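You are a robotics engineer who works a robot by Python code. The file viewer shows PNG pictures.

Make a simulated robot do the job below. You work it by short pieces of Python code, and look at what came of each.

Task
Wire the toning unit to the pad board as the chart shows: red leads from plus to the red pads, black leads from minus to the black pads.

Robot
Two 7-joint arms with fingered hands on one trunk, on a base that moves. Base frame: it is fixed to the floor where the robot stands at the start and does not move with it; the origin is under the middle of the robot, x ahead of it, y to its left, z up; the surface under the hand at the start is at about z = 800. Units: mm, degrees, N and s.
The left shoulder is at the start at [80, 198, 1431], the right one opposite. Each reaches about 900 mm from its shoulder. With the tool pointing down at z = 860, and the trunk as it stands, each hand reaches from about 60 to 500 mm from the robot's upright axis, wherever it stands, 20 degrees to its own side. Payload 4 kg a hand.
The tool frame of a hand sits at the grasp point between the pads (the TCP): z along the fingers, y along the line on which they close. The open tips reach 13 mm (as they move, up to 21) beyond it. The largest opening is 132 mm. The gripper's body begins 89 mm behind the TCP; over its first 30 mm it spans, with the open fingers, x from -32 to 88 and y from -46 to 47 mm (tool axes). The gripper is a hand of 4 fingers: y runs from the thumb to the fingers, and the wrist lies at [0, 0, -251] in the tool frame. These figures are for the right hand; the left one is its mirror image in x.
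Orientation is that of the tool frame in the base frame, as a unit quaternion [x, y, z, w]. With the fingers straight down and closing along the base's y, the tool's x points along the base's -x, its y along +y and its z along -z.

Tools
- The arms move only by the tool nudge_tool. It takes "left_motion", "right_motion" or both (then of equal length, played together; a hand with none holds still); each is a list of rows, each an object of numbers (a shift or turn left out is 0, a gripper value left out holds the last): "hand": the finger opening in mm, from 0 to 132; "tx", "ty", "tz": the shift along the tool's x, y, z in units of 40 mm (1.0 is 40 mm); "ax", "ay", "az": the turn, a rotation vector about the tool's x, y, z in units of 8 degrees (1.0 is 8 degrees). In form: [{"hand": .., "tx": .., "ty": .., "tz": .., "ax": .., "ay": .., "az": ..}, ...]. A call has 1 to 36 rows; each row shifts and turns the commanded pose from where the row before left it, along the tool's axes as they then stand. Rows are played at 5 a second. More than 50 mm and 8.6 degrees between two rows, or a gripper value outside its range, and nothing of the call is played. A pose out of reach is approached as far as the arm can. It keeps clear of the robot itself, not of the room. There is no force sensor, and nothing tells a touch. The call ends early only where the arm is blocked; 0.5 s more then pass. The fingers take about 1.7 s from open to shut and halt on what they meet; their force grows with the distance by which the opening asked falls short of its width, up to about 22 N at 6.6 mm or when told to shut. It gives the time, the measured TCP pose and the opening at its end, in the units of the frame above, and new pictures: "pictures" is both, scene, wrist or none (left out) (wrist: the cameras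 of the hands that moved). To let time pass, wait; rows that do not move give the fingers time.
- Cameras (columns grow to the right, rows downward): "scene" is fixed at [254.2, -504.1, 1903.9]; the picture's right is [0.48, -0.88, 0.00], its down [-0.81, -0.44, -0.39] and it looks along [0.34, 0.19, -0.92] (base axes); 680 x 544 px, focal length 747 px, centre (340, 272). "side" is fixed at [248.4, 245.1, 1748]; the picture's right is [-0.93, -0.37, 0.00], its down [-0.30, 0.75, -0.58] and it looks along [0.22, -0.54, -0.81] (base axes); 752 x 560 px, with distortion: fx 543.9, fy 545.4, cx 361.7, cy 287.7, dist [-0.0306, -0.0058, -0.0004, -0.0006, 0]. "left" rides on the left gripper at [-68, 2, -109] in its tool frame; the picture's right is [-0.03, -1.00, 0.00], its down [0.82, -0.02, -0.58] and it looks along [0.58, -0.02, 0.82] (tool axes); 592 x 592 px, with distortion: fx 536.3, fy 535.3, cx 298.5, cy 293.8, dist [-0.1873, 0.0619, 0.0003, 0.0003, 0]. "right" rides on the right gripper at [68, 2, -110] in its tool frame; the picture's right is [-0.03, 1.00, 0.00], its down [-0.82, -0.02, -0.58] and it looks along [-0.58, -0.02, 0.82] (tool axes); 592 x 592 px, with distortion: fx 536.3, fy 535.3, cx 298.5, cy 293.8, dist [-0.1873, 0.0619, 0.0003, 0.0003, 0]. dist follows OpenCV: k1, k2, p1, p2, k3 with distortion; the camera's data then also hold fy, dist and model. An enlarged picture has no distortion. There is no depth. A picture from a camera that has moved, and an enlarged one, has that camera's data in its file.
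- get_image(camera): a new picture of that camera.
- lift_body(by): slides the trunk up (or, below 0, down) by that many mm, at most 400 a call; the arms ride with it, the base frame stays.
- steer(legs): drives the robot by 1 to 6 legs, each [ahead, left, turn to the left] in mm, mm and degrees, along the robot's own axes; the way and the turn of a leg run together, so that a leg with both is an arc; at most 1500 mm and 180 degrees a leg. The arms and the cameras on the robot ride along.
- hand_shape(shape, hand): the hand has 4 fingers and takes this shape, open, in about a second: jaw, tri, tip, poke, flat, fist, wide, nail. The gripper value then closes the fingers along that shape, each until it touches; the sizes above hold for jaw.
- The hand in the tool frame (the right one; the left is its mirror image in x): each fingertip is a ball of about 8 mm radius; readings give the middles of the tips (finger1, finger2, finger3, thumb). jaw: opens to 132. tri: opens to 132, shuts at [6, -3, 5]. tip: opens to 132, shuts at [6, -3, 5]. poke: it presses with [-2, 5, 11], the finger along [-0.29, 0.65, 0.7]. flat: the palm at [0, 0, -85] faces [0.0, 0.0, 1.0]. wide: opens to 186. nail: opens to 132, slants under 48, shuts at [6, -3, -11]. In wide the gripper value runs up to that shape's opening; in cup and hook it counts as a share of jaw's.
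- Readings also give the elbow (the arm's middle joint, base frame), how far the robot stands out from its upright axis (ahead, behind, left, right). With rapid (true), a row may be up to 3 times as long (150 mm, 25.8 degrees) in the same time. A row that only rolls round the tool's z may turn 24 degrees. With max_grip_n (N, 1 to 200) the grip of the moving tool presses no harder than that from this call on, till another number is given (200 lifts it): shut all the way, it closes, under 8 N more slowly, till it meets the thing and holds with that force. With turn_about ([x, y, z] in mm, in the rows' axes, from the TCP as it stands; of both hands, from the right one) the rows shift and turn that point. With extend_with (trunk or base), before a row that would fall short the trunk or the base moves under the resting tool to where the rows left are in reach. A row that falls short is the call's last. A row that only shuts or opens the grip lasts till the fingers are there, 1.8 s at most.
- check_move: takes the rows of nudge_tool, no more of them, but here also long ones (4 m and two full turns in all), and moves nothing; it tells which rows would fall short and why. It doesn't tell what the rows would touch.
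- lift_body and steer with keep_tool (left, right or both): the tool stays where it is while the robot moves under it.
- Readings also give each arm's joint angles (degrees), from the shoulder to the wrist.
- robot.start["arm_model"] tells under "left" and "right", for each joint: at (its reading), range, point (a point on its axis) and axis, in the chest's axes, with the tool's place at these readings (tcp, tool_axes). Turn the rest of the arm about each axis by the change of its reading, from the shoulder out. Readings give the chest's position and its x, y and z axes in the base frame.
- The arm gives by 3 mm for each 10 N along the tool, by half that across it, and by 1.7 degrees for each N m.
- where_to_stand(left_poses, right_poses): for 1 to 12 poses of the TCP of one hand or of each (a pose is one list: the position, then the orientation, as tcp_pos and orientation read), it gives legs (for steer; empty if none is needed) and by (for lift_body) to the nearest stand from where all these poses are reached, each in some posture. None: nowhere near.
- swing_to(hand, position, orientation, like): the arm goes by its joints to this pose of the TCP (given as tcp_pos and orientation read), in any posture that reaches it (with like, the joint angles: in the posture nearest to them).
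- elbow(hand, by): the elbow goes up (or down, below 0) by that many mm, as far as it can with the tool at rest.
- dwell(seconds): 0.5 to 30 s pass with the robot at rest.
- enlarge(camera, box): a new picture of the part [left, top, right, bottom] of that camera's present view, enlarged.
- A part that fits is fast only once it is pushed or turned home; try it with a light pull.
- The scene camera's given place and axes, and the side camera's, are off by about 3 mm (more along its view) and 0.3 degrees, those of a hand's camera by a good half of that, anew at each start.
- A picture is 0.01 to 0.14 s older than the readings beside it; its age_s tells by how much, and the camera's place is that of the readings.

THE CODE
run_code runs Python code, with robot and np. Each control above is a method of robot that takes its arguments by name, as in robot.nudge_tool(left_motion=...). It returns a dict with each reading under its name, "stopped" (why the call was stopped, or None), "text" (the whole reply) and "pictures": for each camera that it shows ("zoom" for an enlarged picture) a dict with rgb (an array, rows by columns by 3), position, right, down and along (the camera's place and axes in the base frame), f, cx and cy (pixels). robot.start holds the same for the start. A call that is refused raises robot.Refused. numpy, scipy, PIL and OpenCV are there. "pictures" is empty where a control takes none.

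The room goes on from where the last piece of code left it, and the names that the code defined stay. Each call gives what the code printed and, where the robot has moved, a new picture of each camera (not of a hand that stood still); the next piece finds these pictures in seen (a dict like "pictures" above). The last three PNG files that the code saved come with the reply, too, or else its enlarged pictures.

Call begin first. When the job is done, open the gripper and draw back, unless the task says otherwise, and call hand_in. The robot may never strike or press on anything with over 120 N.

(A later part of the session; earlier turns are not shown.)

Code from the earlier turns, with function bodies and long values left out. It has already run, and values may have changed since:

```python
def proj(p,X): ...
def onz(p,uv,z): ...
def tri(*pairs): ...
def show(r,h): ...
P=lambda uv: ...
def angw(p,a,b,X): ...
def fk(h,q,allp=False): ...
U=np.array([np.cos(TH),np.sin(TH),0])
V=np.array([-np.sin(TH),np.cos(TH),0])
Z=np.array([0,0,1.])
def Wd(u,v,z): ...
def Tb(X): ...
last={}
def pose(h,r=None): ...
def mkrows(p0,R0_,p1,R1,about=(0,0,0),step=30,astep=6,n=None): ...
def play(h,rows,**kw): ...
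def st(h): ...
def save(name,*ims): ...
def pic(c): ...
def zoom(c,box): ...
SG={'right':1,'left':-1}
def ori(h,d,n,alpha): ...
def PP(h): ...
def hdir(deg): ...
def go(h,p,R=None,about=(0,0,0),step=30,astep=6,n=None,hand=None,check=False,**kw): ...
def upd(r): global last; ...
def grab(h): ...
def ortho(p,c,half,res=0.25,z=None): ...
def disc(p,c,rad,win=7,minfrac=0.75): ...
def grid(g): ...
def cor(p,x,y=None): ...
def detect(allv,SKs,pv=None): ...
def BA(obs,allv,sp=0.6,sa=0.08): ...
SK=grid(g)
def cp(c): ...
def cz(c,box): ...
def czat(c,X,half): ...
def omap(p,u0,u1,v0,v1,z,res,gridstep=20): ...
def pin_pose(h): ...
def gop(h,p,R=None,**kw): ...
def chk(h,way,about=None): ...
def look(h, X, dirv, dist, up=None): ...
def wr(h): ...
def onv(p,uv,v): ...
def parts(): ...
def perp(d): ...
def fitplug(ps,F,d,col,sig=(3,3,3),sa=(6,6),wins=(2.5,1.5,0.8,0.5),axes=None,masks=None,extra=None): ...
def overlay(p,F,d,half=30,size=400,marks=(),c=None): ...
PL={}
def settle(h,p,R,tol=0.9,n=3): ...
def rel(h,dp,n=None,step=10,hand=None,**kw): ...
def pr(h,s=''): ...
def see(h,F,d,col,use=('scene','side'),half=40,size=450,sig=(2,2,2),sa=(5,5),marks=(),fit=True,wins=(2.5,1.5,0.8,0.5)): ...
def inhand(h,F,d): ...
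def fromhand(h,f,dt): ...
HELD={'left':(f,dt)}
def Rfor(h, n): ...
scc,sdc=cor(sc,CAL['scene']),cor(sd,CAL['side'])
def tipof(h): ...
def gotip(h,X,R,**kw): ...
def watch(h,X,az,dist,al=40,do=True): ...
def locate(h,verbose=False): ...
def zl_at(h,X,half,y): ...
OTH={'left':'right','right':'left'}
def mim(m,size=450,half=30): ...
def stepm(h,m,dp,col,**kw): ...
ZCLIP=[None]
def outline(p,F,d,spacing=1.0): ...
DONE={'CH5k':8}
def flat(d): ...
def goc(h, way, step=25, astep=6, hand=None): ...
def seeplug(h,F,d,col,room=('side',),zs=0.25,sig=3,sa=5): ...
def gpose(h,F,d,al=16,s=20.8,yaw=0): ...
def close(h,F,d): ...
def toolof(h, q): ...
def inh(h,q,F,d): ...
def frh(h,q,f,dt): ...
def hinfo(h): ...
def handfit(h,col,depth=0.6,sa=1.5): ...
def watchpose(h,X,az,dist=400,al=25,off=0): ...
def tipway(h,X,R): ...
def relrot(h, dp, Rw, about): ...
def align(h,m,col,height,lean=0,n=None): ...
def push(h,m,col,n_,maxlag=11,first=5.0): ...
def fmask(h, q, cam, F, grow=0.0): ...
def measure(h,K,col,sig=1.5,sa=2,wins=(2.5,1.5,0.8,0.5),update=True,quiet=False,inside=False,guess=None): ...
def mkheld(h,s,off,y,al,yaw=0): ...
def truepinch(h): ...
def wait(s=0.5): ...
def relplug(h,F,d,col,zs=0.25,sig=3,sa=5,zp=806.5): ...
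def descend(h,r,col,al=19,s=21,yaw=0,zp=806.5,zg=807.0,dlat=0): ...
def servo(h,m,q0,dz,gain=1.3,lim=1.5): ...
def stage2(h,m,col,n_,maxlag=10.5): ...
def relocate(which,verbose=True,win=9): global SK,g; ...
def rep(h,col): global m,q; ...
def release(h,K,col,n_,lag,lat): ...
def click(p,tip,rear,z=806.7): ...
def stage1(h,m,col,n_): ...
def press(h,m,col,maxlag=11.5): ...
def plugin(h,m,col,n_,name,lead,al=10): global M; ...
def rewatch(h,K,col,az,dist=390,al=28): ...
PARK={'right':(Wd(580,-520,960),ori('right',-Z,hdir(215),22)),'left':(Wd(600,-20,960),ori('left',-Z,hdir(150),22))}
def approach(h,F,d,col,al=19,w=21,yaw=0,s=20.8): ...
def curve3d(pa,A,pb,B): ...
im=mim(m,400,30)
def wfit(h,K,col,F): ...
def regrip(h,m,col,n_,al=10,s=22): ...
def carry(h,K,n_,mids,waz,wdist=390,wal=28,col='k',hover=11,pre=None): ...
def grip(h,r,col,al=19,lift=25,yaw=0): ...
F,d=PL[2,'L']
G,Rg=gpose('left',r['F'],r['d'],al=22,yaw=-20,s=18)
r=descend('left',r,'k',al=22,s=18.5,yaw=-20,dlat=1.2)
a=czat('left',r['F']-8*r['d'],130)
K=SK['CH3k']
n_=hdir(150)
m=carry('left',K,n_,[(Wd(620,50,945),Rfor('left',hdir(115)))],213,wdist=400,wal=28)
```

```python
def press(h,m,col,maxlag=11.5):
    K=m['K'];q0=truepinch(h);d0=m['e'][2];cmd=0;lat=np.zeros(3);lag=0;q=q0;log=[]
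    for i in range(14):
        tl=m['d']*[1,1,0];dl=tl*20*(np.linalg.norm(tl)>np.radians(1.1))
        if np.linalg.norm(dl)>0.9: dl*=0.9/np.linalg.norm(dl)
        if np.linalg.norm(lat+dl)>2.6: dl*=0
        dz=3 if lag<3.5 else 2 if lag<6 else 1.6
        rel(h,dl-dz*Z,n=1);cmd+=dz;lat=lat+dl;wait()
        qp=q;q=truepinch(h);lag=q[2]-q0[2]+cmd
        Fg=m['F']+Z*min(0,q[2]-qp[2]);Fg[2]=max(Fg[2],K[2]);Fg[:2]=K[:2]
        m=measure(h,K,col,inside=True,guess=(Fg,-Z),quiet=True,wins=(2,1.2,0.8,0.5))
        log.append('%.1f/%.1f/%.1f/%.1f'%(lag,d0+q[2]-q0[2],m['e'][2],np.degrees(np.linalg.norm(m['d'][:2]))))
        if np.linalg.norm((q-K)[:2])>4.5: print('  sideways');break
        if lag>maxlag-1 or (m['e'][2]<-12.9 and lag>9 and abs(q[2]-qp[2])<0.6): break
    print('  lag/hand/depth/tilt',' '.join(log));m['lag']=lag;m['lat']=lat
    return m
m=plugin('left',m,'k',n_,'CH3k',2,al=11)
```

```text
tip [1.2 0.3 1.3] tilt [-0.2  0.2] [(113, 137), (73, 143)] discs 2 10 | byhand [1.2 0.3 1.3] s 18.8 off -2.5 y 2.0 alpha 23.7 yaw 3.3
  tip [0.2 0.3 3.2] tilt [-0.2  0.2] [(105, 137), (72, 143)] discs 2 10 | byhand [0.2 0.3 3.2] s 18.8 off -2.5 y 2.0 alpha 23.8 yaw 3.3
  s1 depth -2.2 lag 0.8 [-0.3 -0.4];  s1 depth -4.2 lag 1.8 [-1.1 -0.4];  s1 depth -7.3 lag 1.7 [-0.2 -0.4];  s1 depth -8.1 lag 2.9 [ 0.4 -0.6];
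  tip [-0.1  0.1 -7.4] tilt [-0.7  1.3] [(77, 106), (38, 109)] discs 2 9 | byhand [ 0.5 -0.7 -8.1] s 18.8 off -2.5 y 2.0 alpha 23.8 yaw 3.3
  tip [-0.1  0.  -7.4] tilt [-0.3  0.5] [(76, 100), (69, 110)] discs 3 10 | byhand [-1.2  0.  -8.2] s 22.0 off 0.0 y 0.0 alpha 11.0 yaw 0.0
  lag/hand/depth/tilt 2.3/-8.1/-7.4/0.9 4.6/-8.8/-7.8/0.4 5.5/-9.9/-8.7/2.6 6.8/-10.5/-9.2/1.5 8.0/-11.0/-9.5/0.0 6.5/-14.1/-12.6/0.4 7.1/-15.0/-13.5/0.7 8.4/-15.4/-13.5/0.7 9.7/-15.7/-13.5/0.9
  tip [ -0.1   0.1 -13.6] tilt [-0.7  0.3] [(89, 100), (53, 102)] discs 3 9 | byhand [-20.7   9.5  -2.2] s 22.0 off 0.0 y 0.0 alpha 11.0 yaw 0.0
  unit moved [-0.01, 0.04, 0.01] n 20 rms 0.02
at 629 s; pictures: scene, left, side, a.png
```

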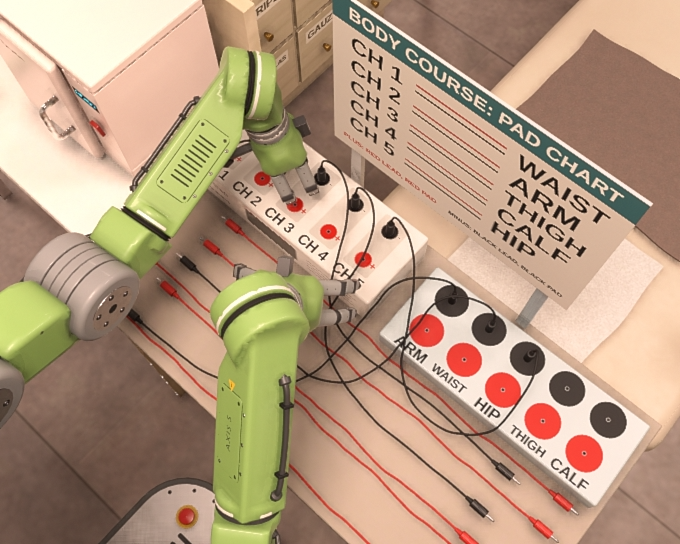

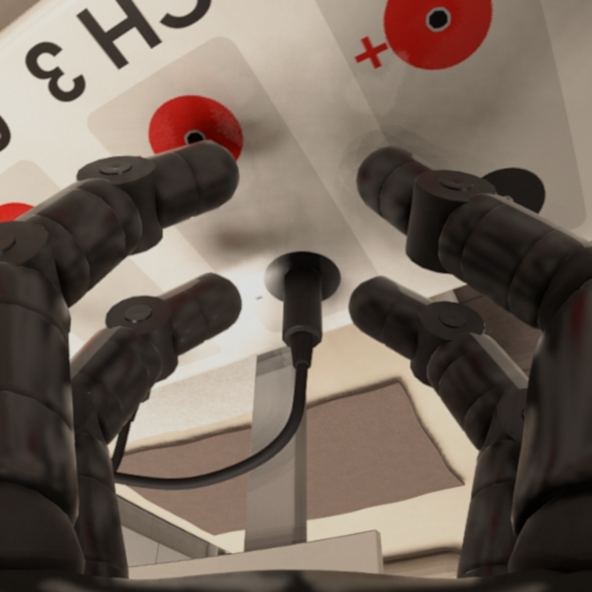

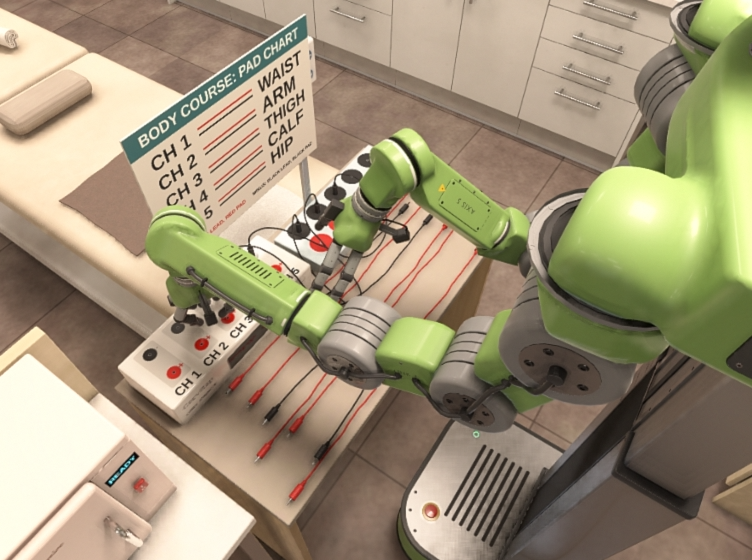

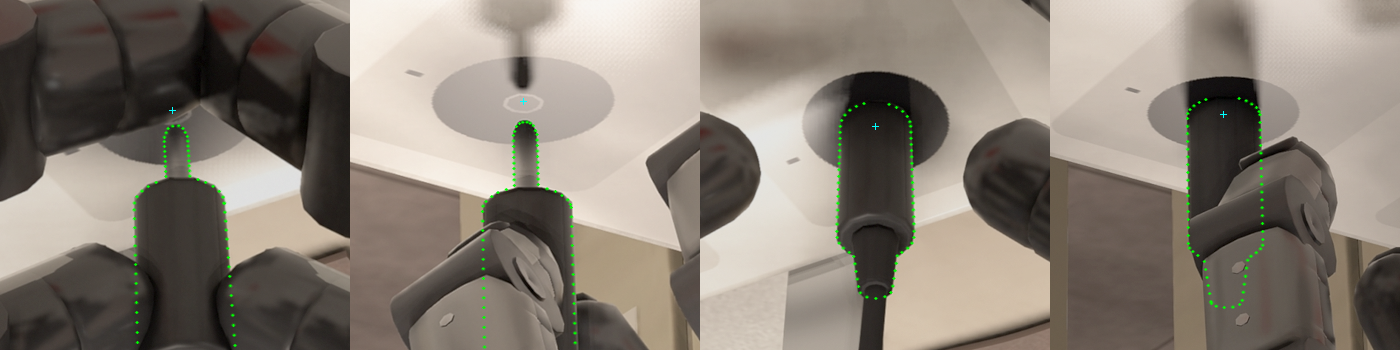

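```python
rel('left',30*n_+60*Z,step=20)
goc('right',[(Wd(560,-420,990),ori('right',-Z,hdir(215),22)),(Wd(520,-640,980),ori('right',-Z,hdir(215),22))])
goc('left',[(Wd(690,150,980),ori('left',-Z,hdir(170),20))]);wait()
pa=czat('scene',Wd(520,40,807),95)
save('a.png',omap(pa,395,675,-70,190,806,0.4));save('b.png',omap(cp('scene'),380,860,-680,220,815,0.8,50))
```

```text
at 638 s; pictures: scene, right, left, side, a.png, b.png
```

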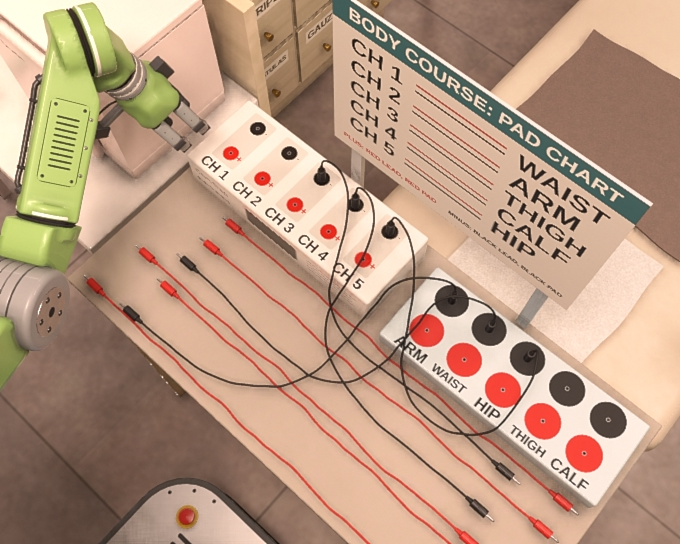

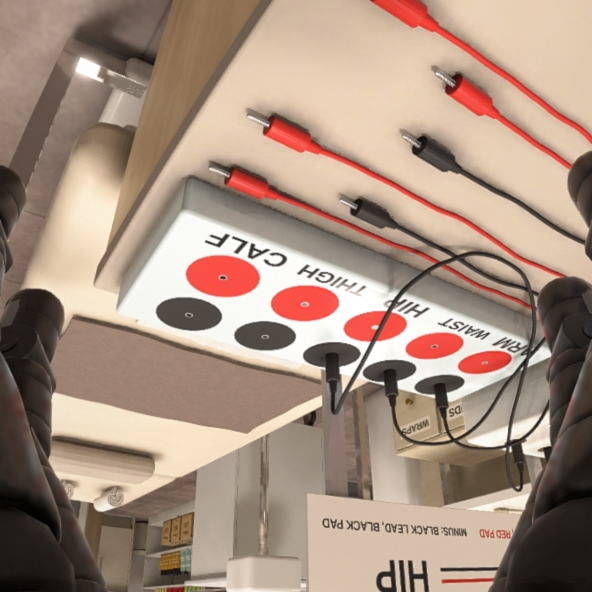

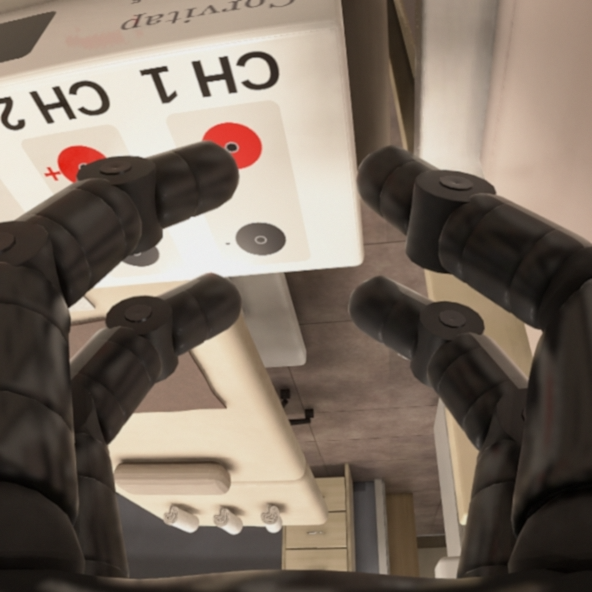

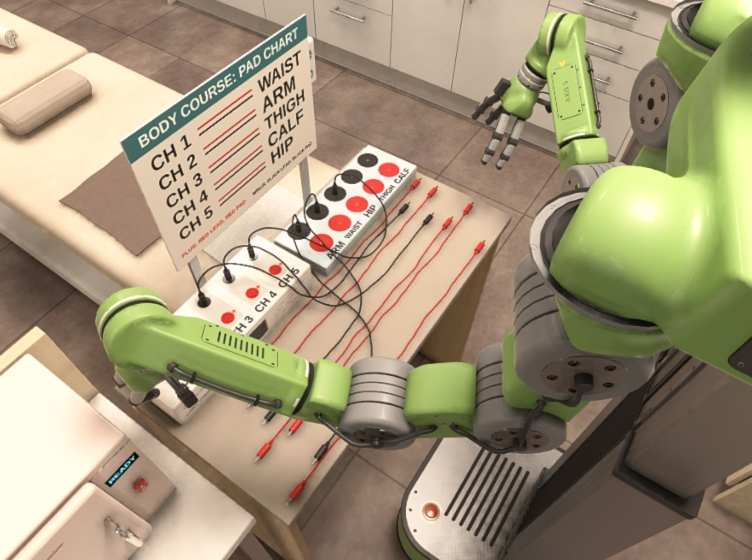

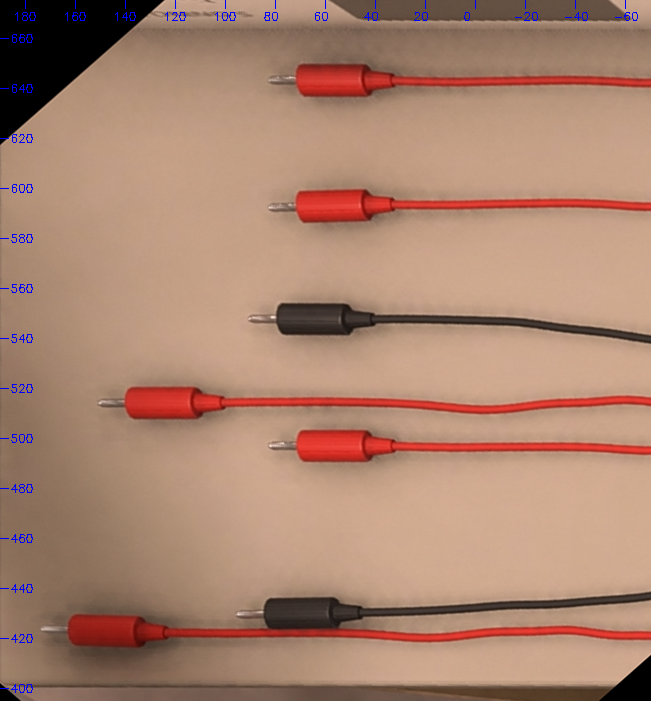

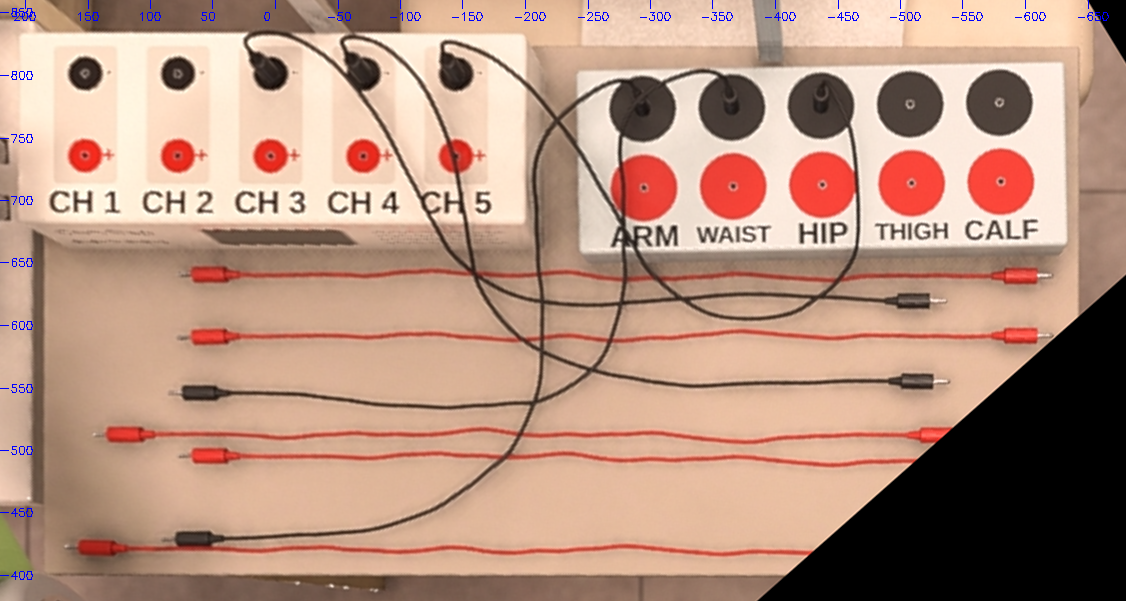

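```python
pl=cp('left')
print('warmer foot',Tb(onz(scc,(125,178),770)),Tb(onz(scc,(222,98),770)),Tb(onz(pl,(482,150),770)))
for z in (1000,1050,1100): print('top corner',Tb(onz(scc,(92,88),z)),Tb(onz(scc,(205,5),z)))
def approach(h,F,d,col,al=19,w=21,yaw=0,s=20.8):
    G,Rg=gpose(h,F,d,al=al,yaw=yaw,s=s)
    mid=(G*[1,1,0]+975*Z-60*flat(d)+(590-Tb(G)[0])*0.6*U,ori(h,-Z,hdir(125 if h=='left' else 235),22))
    goc(h,[mid,(G+110*Z,Rg),(G+32*Z,Rg)],hand=w);wait()
    return relplug(h,F,d,col)
r=approach('left',Wd(430,81,806.5),hdir(91),'k');wr('left')
r=descend('left',r,'k',zg=808);im=grip('left',r,'k');save('a.png',r['im'],im)
```

```text
warmer foot [594.1 278.3 770. ] [824.1 270.  770. ] [822.9 260.1 770. ]
top corner [ 615.5  282.2 1000. ] [ 833.9  268.6 1000. ]
top corner [ 601.1  242.4 1050. ] [ 807.4  229.6 1050. ]
top corner [ 586.6  202.6 1100. ] [ 780.9  190.6 1100. ]
STOPPED: stopped in row 13 (left hand): the arm was blocked (arm near the robot's body); the commanded pose is now the measured one
  ! stopped in row 13 (left hand) : the arm was blocked (arm near the robot's body); the commanded pose is now the measured one
Traceback (most recent call last):
  File "code77", line 10, in <module>
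    r=approach('left',Wd(430,81,806.5),hdir(91),'k');wr('left')
  File "code77", line 8, in approach
    goc(h,[mid,(G+110*Z,Rg),(G+32*Z,Rg)],hand=w);wait()
    ~~~^^^^^^^^^^^^^^^^^^^^^^^^^^^^^^^^^^^^^^^^^
  File "code39", line 16, in goc
    if r['stopped'] or any('out of reach' in k for k in r): raise RuntimeError('move fell short')
                                                            ^^^^^^^^^^^^^^^^^^^^^^^^^^^^^^^^^^^^^
RuntimeError: move fell short
at 641 s; pictures: scene, left, side
```

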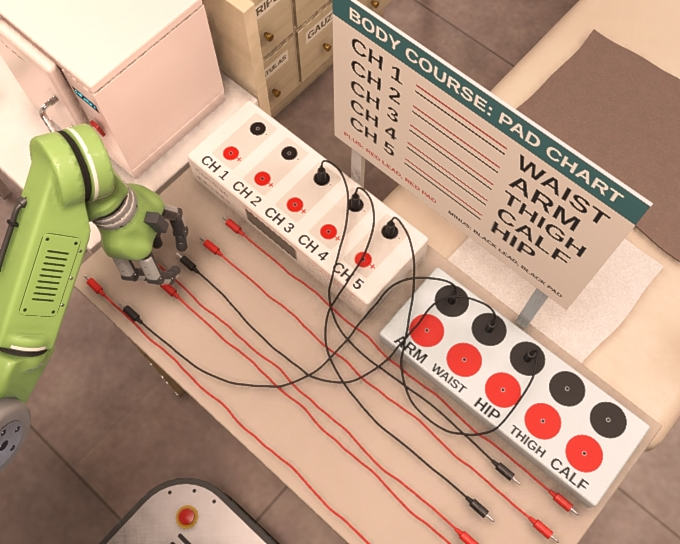

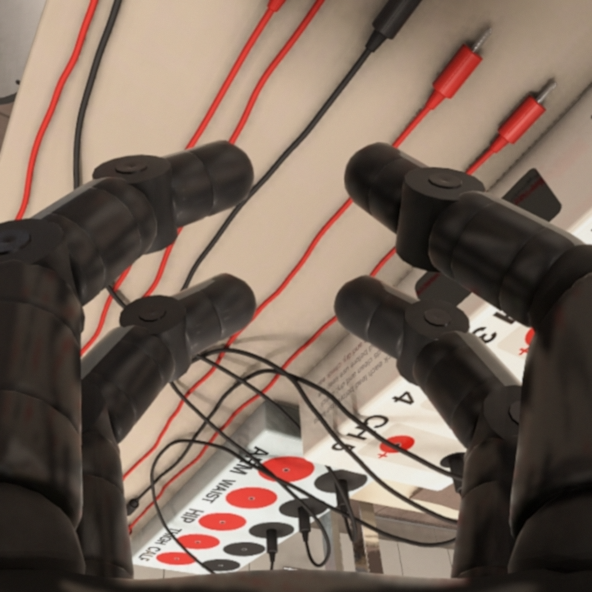

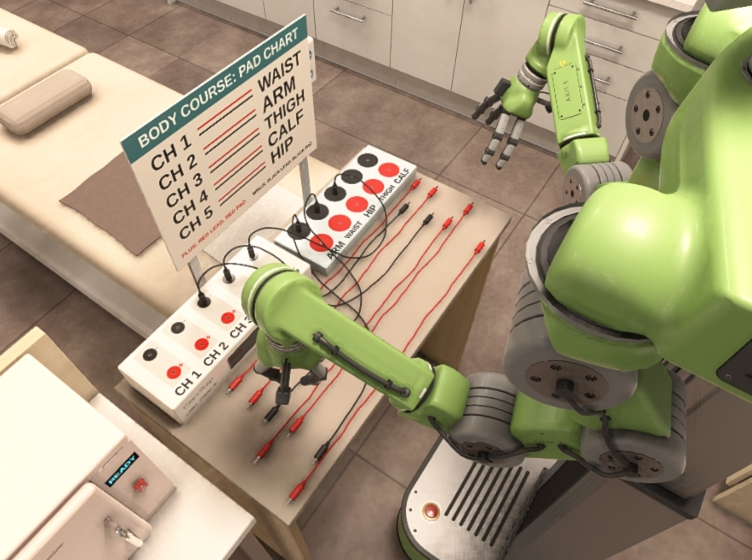

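```python
st('left');wr('left');print(last['chest position'],last['robot x, y, heading'])
F=Wd(430,81,806.5);d=hdir(91);G,Rg=gpose('left',F,d,al=19)
Rm=ori('left',hdir(91),Z,60)
chk('left',[(Wd(580,40,950),pose('left')[1]),(Wd(540,70,900),Rm),(Wd(500,70,880),Rg),(G+70*Z,Rg),(G+32*Z,Rg),(G,Rg)])
```

```text
left t 641.2 uvz [506.4  22.6 970.1] z [0.136, -0.107, -0.985] x [0.498, -0.852, 0.161] w 20.4 q [15.1, -39.2, 79.2, 82.6, 120.8, 157.4, -48.4] elb [ 203.8  -21.5 1085.3]
left J3 [  72.   -57.  1188.2] J4 [ 202.9  -21.5 1082.8] wrist [ 469.5   51.2 1216.9] ax5 [-0.81, -0.22, -0.54] ax6 [-0.91, 0.21, 0.36]
[46.1, -244.0, 1318.5] [45.4, -244.4, -12.4]
11 every row is in reach
at 641 s; pictures: scene, side
```

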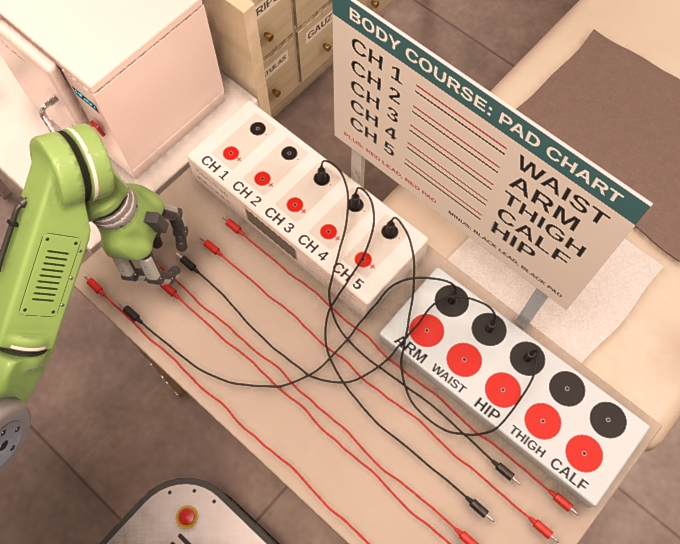

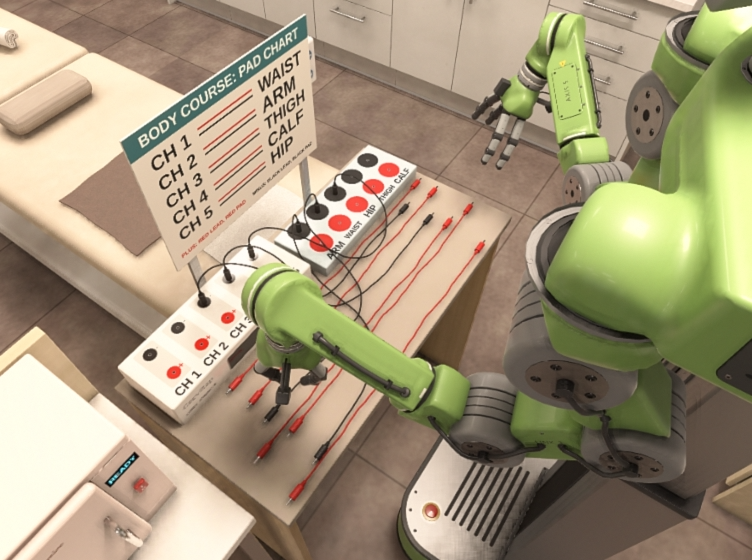

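```python
goc('left',[(Wd(580,40,950),pose('left')[1]),(Wd(550,70,900),Rm),(Wd(510,70,880),Rg),(G+60*Z,Rg),(G+32*Z,Rg)],step=20,astep=5,hand=21);wait();st('left');wr('left')
r=relplug('left',F,d,'k')
r=descend('left',r,'k',zg=808);im=grip('left',r,'k');save('a.png',r['im'],im)
```

```text
left t 648.2 uvz [432.1  62.  857.3] z [-0.014, 0.945, -0.325] x [0.011, -0.325, -0.946] w 20.4 q [-29.5, -35.6, 62.6, 47.9, 59.6, 146.0, -32.4] elb [ 183.6  -35.  1054.2]
left J3 [  88.6   17.6 1187.3] J4 [ 183.   -35.7 1054.1] wrist [ 431.5 -175.6  940. ] ax5 [-0.84, 0.47, 0.26] ax6 [-0.47, -0.24, 0.85]
  plug [428.8  82.2 806.5] az 90.6 s 21.9 lat 1.6 h 37.9 [(123, 139)]
  plug [429.5  81.2 806.4] az 90.8 s 20.2 lat -1.1 h 17.7 [(128, 136)]
  plug [429.2  83.3 806.7] az 90.9 s 22.3 lat 1.3 h 8.7 [(121, 136)]
  held s 22.2 off -2.6 y 0.5 alpha 20.3 yaw -0.7 [(103, 136)] [[18.0, 11.9, 5.8], [17.9, -12.3, 5.7]]
at 657 s; pictures: scene, left, side, a.png
```

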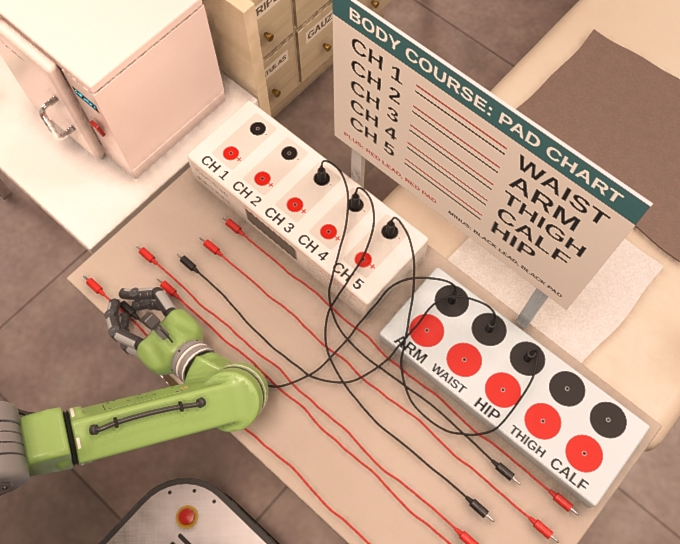

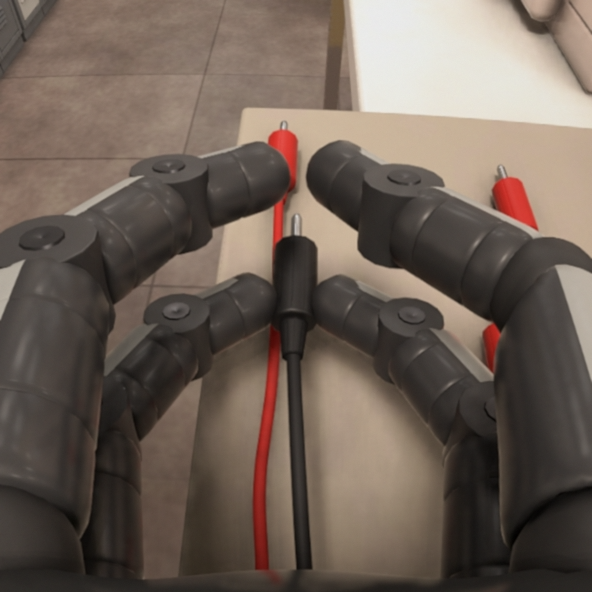

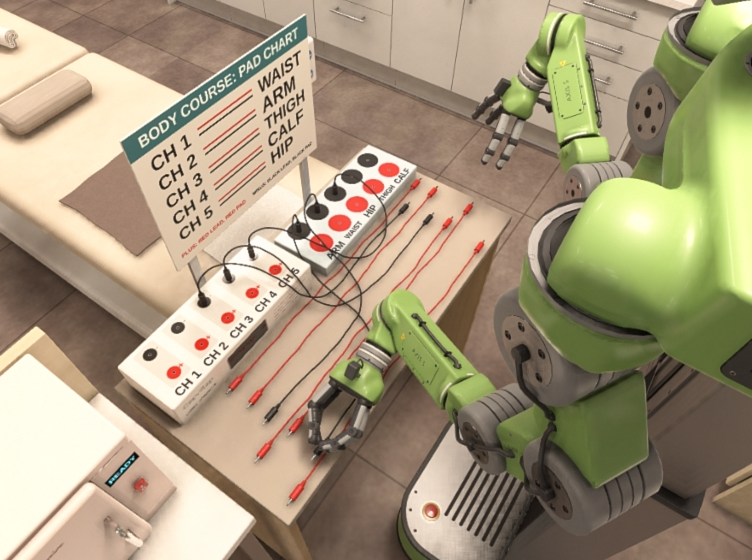

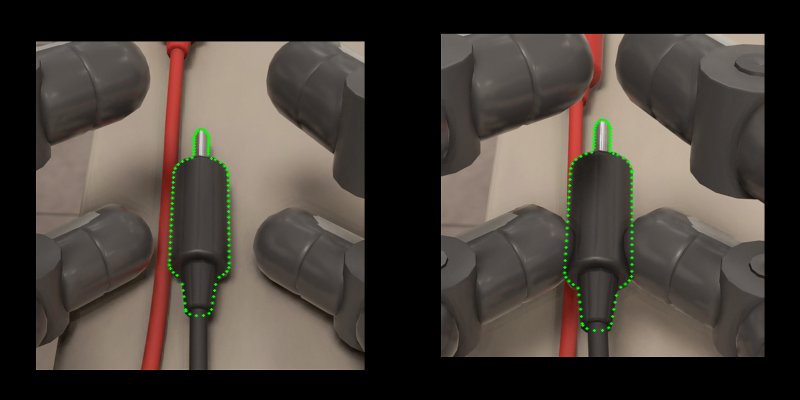

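```python
K=SK['CH2k'];n_=hdir(150);Rg=pose('left')[1]
goc('right',[(Wd(580,-480,980),ori('right',-Z,hdir(212),25))])
m=carry('left',K,n_,[(Wd(520,50,890),Rg),(Wd(630,60,945),Rfor('left',hdir(120)))],212,wdist=420,wal=28)
save('a.png',mim(m,400,30))
```

```text
tip [ 0.9 -1.5 13.8] tilt [-0.6 -0.4] [(97, 137), (73, 143)] discs 3 9 | byhand [ 0.9 -1.5 13.8] s 21.3 off -3.7 y 0.4 alpha 20.7 yaw -0.3
at 674 s; pictures: scene, right, left, side, a.png
```

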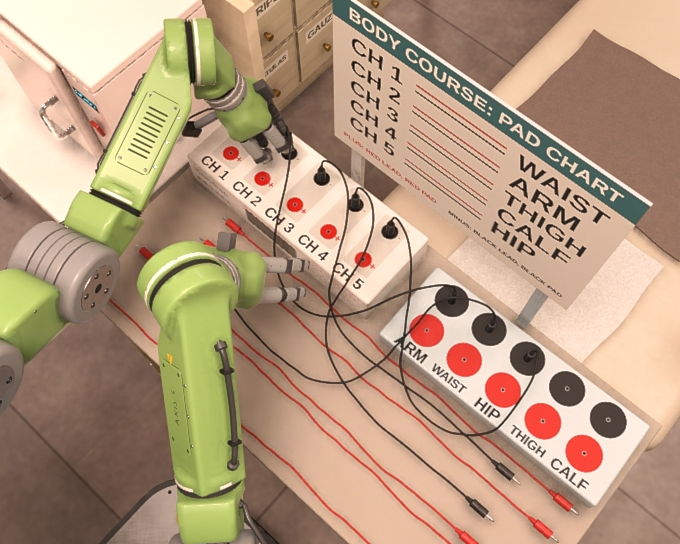

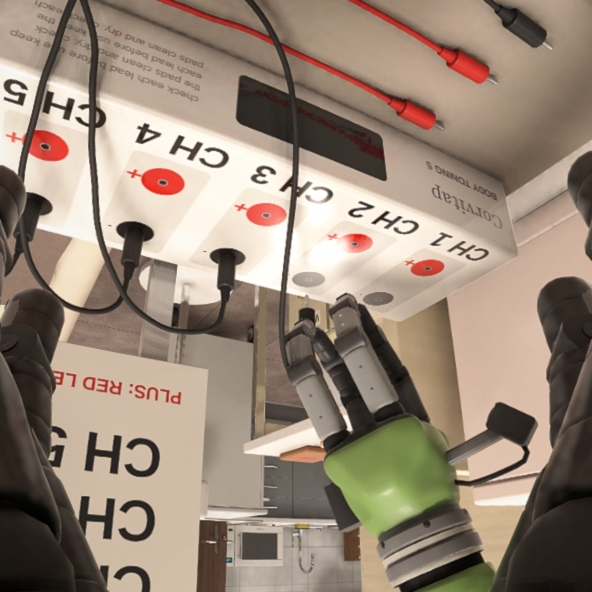

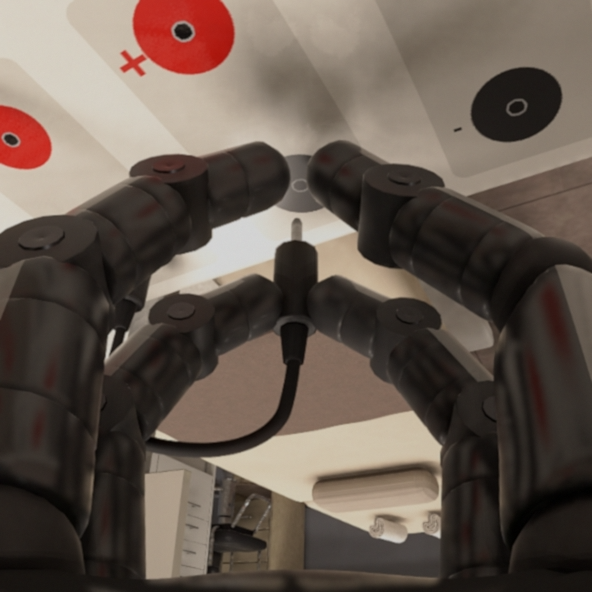

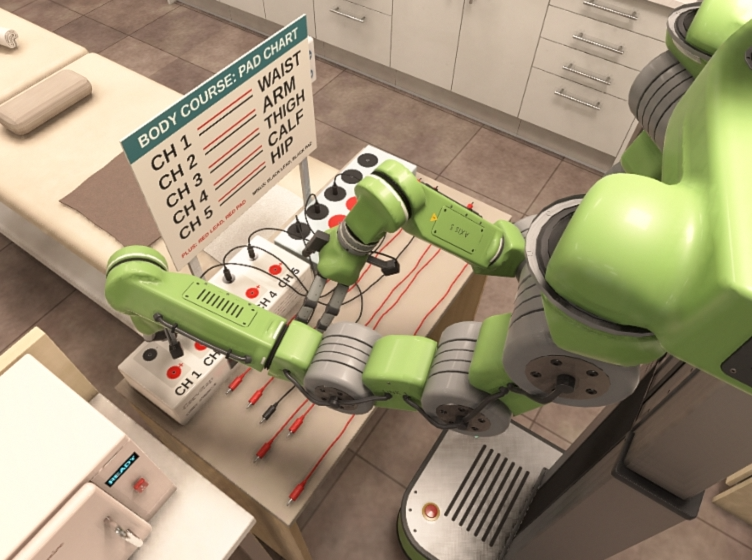

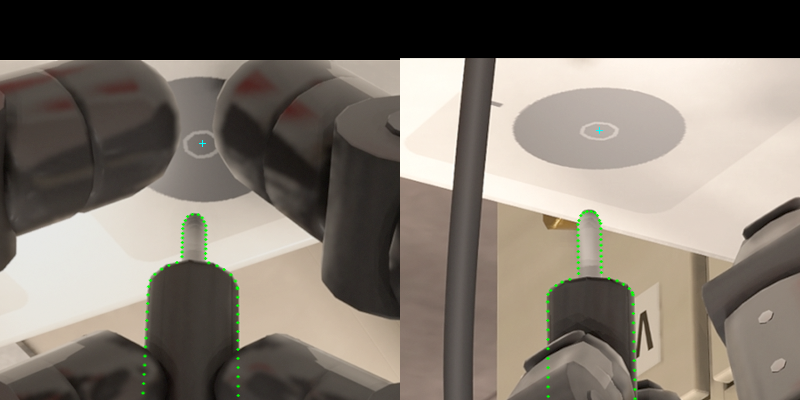

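```python
m=plugin('left',m,'k',n_,'CH2k',9,al=11)
assert m['e'][2]<-13.0
rel('left',30*n_+60*Z,step=20)
goc('right',[(Wd(600,-400,990),ori('right',-Z,hdir(212),25))])
def approach(h,F,d,col,al=19,w=21,yaw=0,s=20.8,via=()):
    G,Rg=gpose(h,F,d,al=al,yaw=yaw,s=s);u,v,_=Tb(G)
    way=list(via)+[(Wd(max(u,590),v-20*np.sign(Tb(d)[1]),935),ori(h,flat(d),Z,75)),(Wd(max(min(u,560),510),v,900),Rg),(G+65*Z,Rg),(G+32*Z,Rg)]
    goc(h,way,hand=w,step=22,astep=5.5);wait()
    return relplug(h,F,d,col)
r=approach('left',Wd(548,77,806.5),V,'k',via=[(Wd(640,80,960),ori('left',-Z,hdir(135),15))]);wr('left');save('b.png',r['im'])
```

```text
tip [-0.  -0.4  1.8] tilt [-0.6 -0.3] [(100, 137), (76, 143)] discs 2 9 | byhand [-0.  -0.4  1.8] s 21.3 off -3.8 y 0.4 alpha 20.8 yaw -0.4
  s1 depth -2.3 lag 0.7 [0.5 0.1];  s1 depth -3.8 lag 2.2 [-0.  -0.1];  s1 depth -7.0 lag 2.0 [-0.4  0.6];  s1 depth -8.0 lag 3.0 [-0.2  0.3];
  tip [-0.  -0.  -7.5] tilt [ 0.  -0.8] [(61, 103), (41, 111)] discs 3 8 | byhand [-0.1  0.2 -8. ] s 21.3 off -3.8 y 0.4 alpha 20.8 yaw -0.4
  tip [ 0.1 -0.1 -6.1] tilt [0.1 0.8] [(48, 98), (36, 115)] discs 2 9 | byhand [ 0.4 -0.  -8.4] s 22.0 off 0.0 y 0.0 alpha 11.0 yaw 0.0
  lag/hand/depth/tilt 2.4/-6.7/-4.6/5.3 3.2/-8.9/-6.7/3.7 4.9/-10.2/-7.6/3.8 6.1/-11.0/-8.3/3.1 6.3/-12.3/-9.3/3.2 7.7/-12.6/-9.5/3.0 7.4/-14.4/-11.3/3.2 8.9/-14.6/-11.4/3.5 10.5/-14.6/-11.4/3.3 11.9/-14.8/-11.5/3.5
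  tip [ -0.9   0.6 -12.7] tilt [-5.4  3.6] [(89, 101), (19, 102)] discs 3 9 | byhand [-18.7  12.2  -4.3] s 22.0 off 0.0 y 0.0 alpha 11.0 yaw 0.0
  unit moved [0.01, -0.05, -0.0] n 24 rms 0.02
Traceback (most recent call last):
  File "code81", line 3, in <module>
    assert m['e'][2]<-13.0
           ^^^^^^^^^^^^^^^
AssertionError
at 702 s; pictures: scene, left, side, a.png
```

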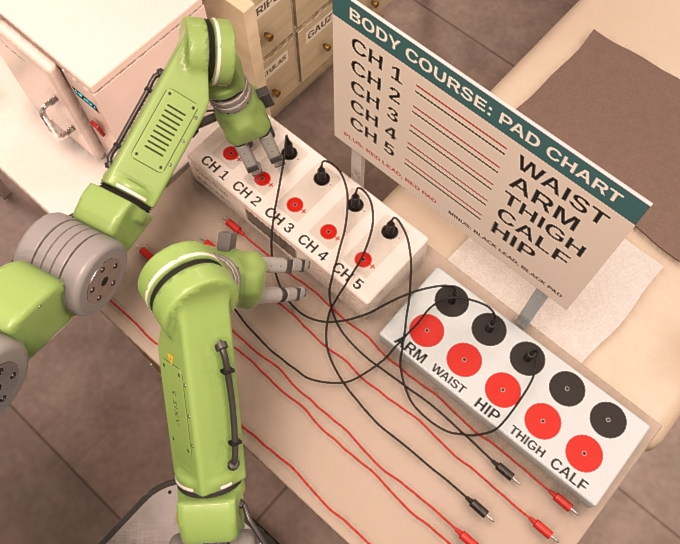

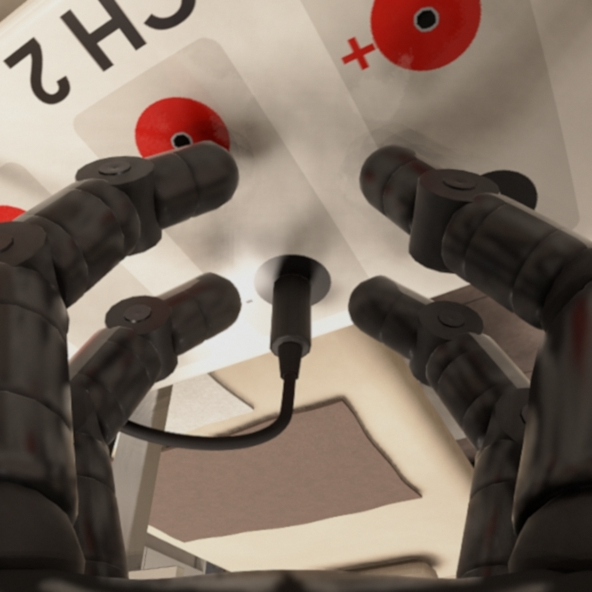

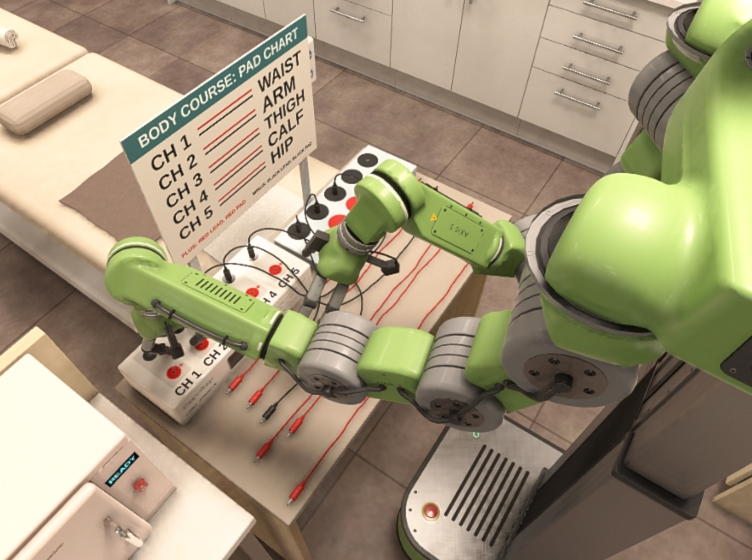

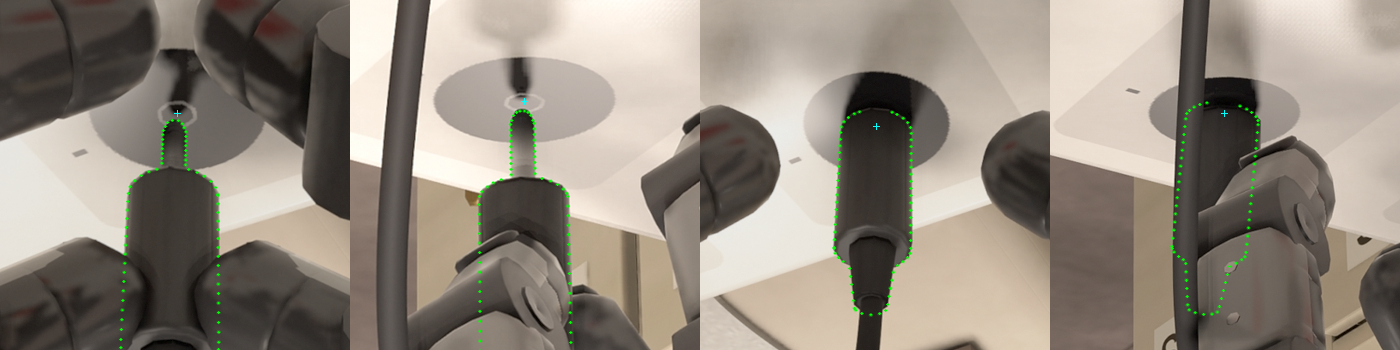

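```python
goc('right',[watchpose('right',K+15*Z,200,400,al=33)]);wait()
m=measure('left',K,'k',inside=True,guess=(K+1.5*Z,-Z));im=mim(m,350,30)
def repress(h,m,col,n_,name,al=11):
    K=m['K'];e=K+(m['F'][2]-K[2]+26)*Z-truepinch(h);rel(h,e,step=8);wait()
    m=regrip(h,m,col,n_,al);m=press(h,m,col);m=release(h,K,col,n_,m['lag'],m['lat'])
    DONE[name]=(DONE[name][0],round(m['e'][2],1));return m
m=repress('left',m,'k',n_,'CH2k');save('a.png',im,mim(m,350,30));relocate('unit')
```

```text
tip [ -0.2   0.1 -11.6] tilt [-0.9  0.9] [(95, 101), (35, 102)] discs 3 8 | byhand [-18.6  12.3  -4.3] s 22.0 off 0.0 y 0.0 alpha 11.0 yaw 0.0
  tip [ -0.2   0.1 -11.5] tilt [-1.  1.] [(76, 100), (49, 102)] discs 3 8 | byhand [ -0.2  -0.2 -12.3] s 22.0 off 0.0 y 0.0 alpha 11.0 yaw 0.0
  lag/hand/depth/tilt 2.3/-12.2/-11.6/1.7 4.8/-12.7/-11.6/0.8 5.7/-13.8/-12.6/1.6 6.8/-14.8/-13.6/2.0 7.9/-15.2/-13.5/1.5 9.3/-15.5/-13.4/1.1
  tip [ -0.   -0.  -13.5] tilt [0.1 0. ] [(91, 100), (42, 102)] discs 3 8 | byhand [-19.2  12.   -3.8] s 22.0 off 0.0 y 0.0 alpha 11.0 yaw 0.0
  unit moved [0.0, -0.0, -0.01] n 23 rms 0.02
at 723 s; pictures: scene, right, side, a.png
```

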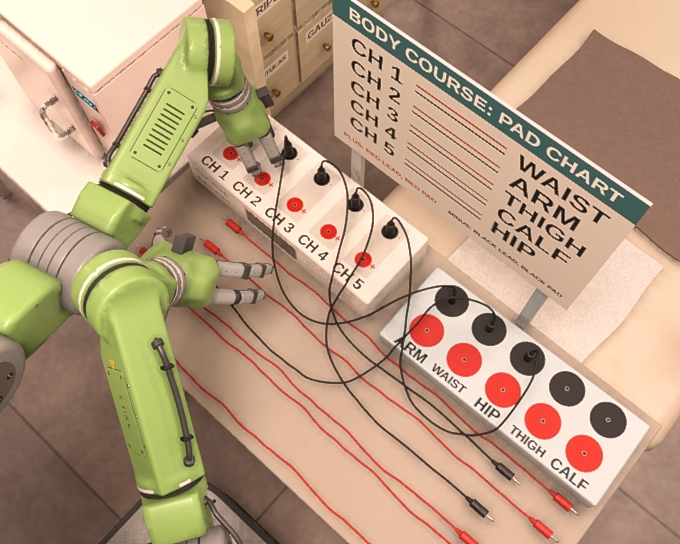

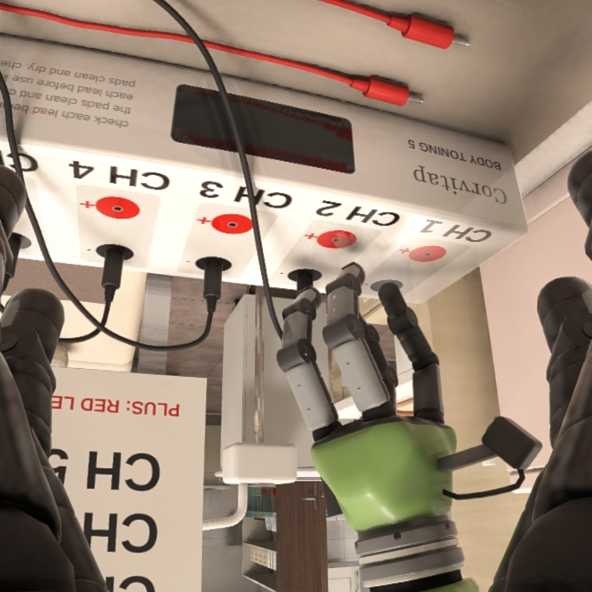

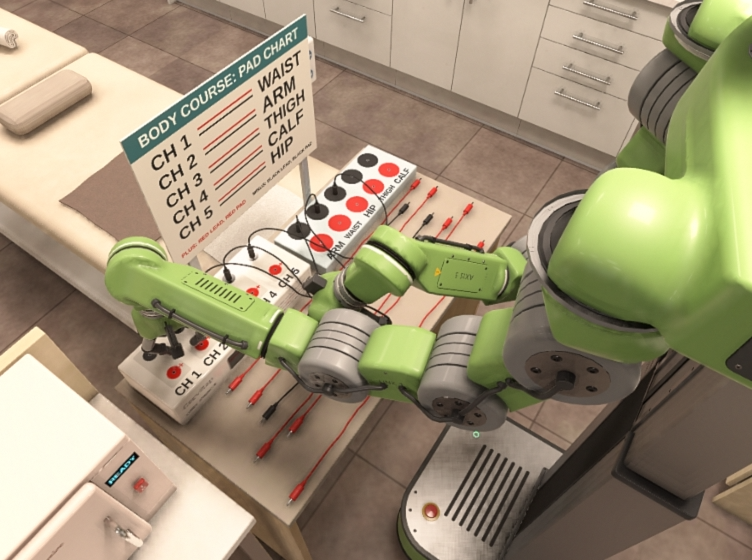

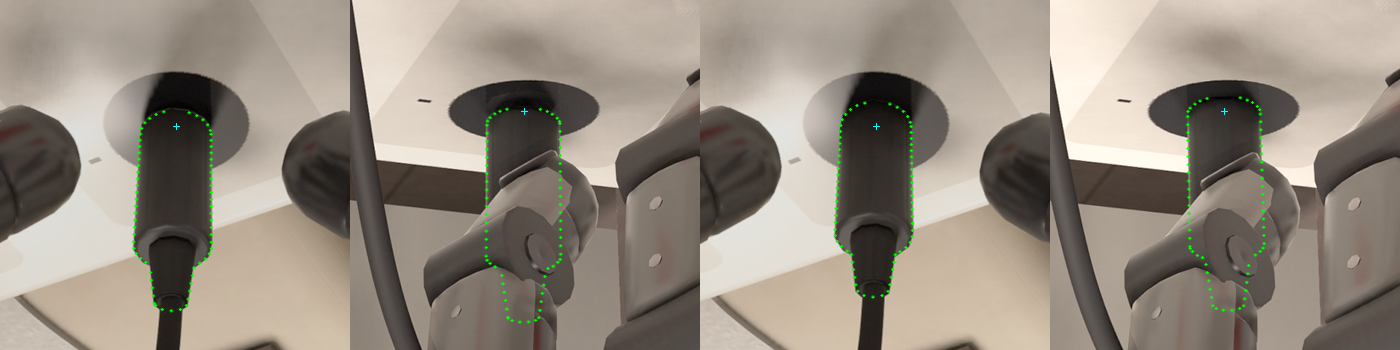

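```python
goc('right',[(Wd(600,-380,990),ori('right',-Z,hdir(205),28))])
rel('left',30*n_+60*Z,step=20)
def approach(h,F,d,col,al=19,w=21,yaw=0,s=20.8,via=()):
    G,Rg=gpose(h,F,d,al=al,yaw=yaw,s=s);u,v,_=Tb(G)
    way=list(via)+[(Wd(max(u,590),v-20*np.sign(Tb(d)[1]),935),ori(h,flat(d),Z,75)),(Wd(max(min(u,560),510),v,900),Rg),(G+65*Z,Rg),(G+32*Z,Rg)]
    goc(h,way,hand=w,step=22,astep=5.5);wait()
    return relplug(h,F,d,col)
r=approach('left',Wd(548,77,806.5),V,'k',via=[(Wd(640,80,960),ori('left',-Z,hdir(135),15))]);wr('left')
r=descend('left',r,'k');im=grip('left',r,'k');save('a.png',r['im'],im)
```

```text
plug [551.5  77.2 806.6] az 89.5 s 20.7 lat -4.6 h 39.9 [(120, 138)]
left J3 [ 157.6  -21.8 1169.5] J4 [ 283.1  -72.6 1063.9] wrist [ 544.4 -178.3  941.8] ax5 [-0.89, 0.36, 0.29] ax6 [-0.36, -0.22, 0.91]
  plug [550.9  76.4 806.3] az 89.5 s 20.1 lat 2.0 h 14.8 [(120, 138)]
  plug [552.1  76.8 806.4] az 89.5 s 20.5 lat -0.7 h 7.7 [(118, 136)]
  held s 20.6 off -2.8 y 0.6 alpha 20.2 yaw -0.3 [(115, 137)] [[19.0, 13.1, 6.0], [18.4, -11.9, 5.8]]
at 744 s; pictures: scene, right, left, side, a.png
```

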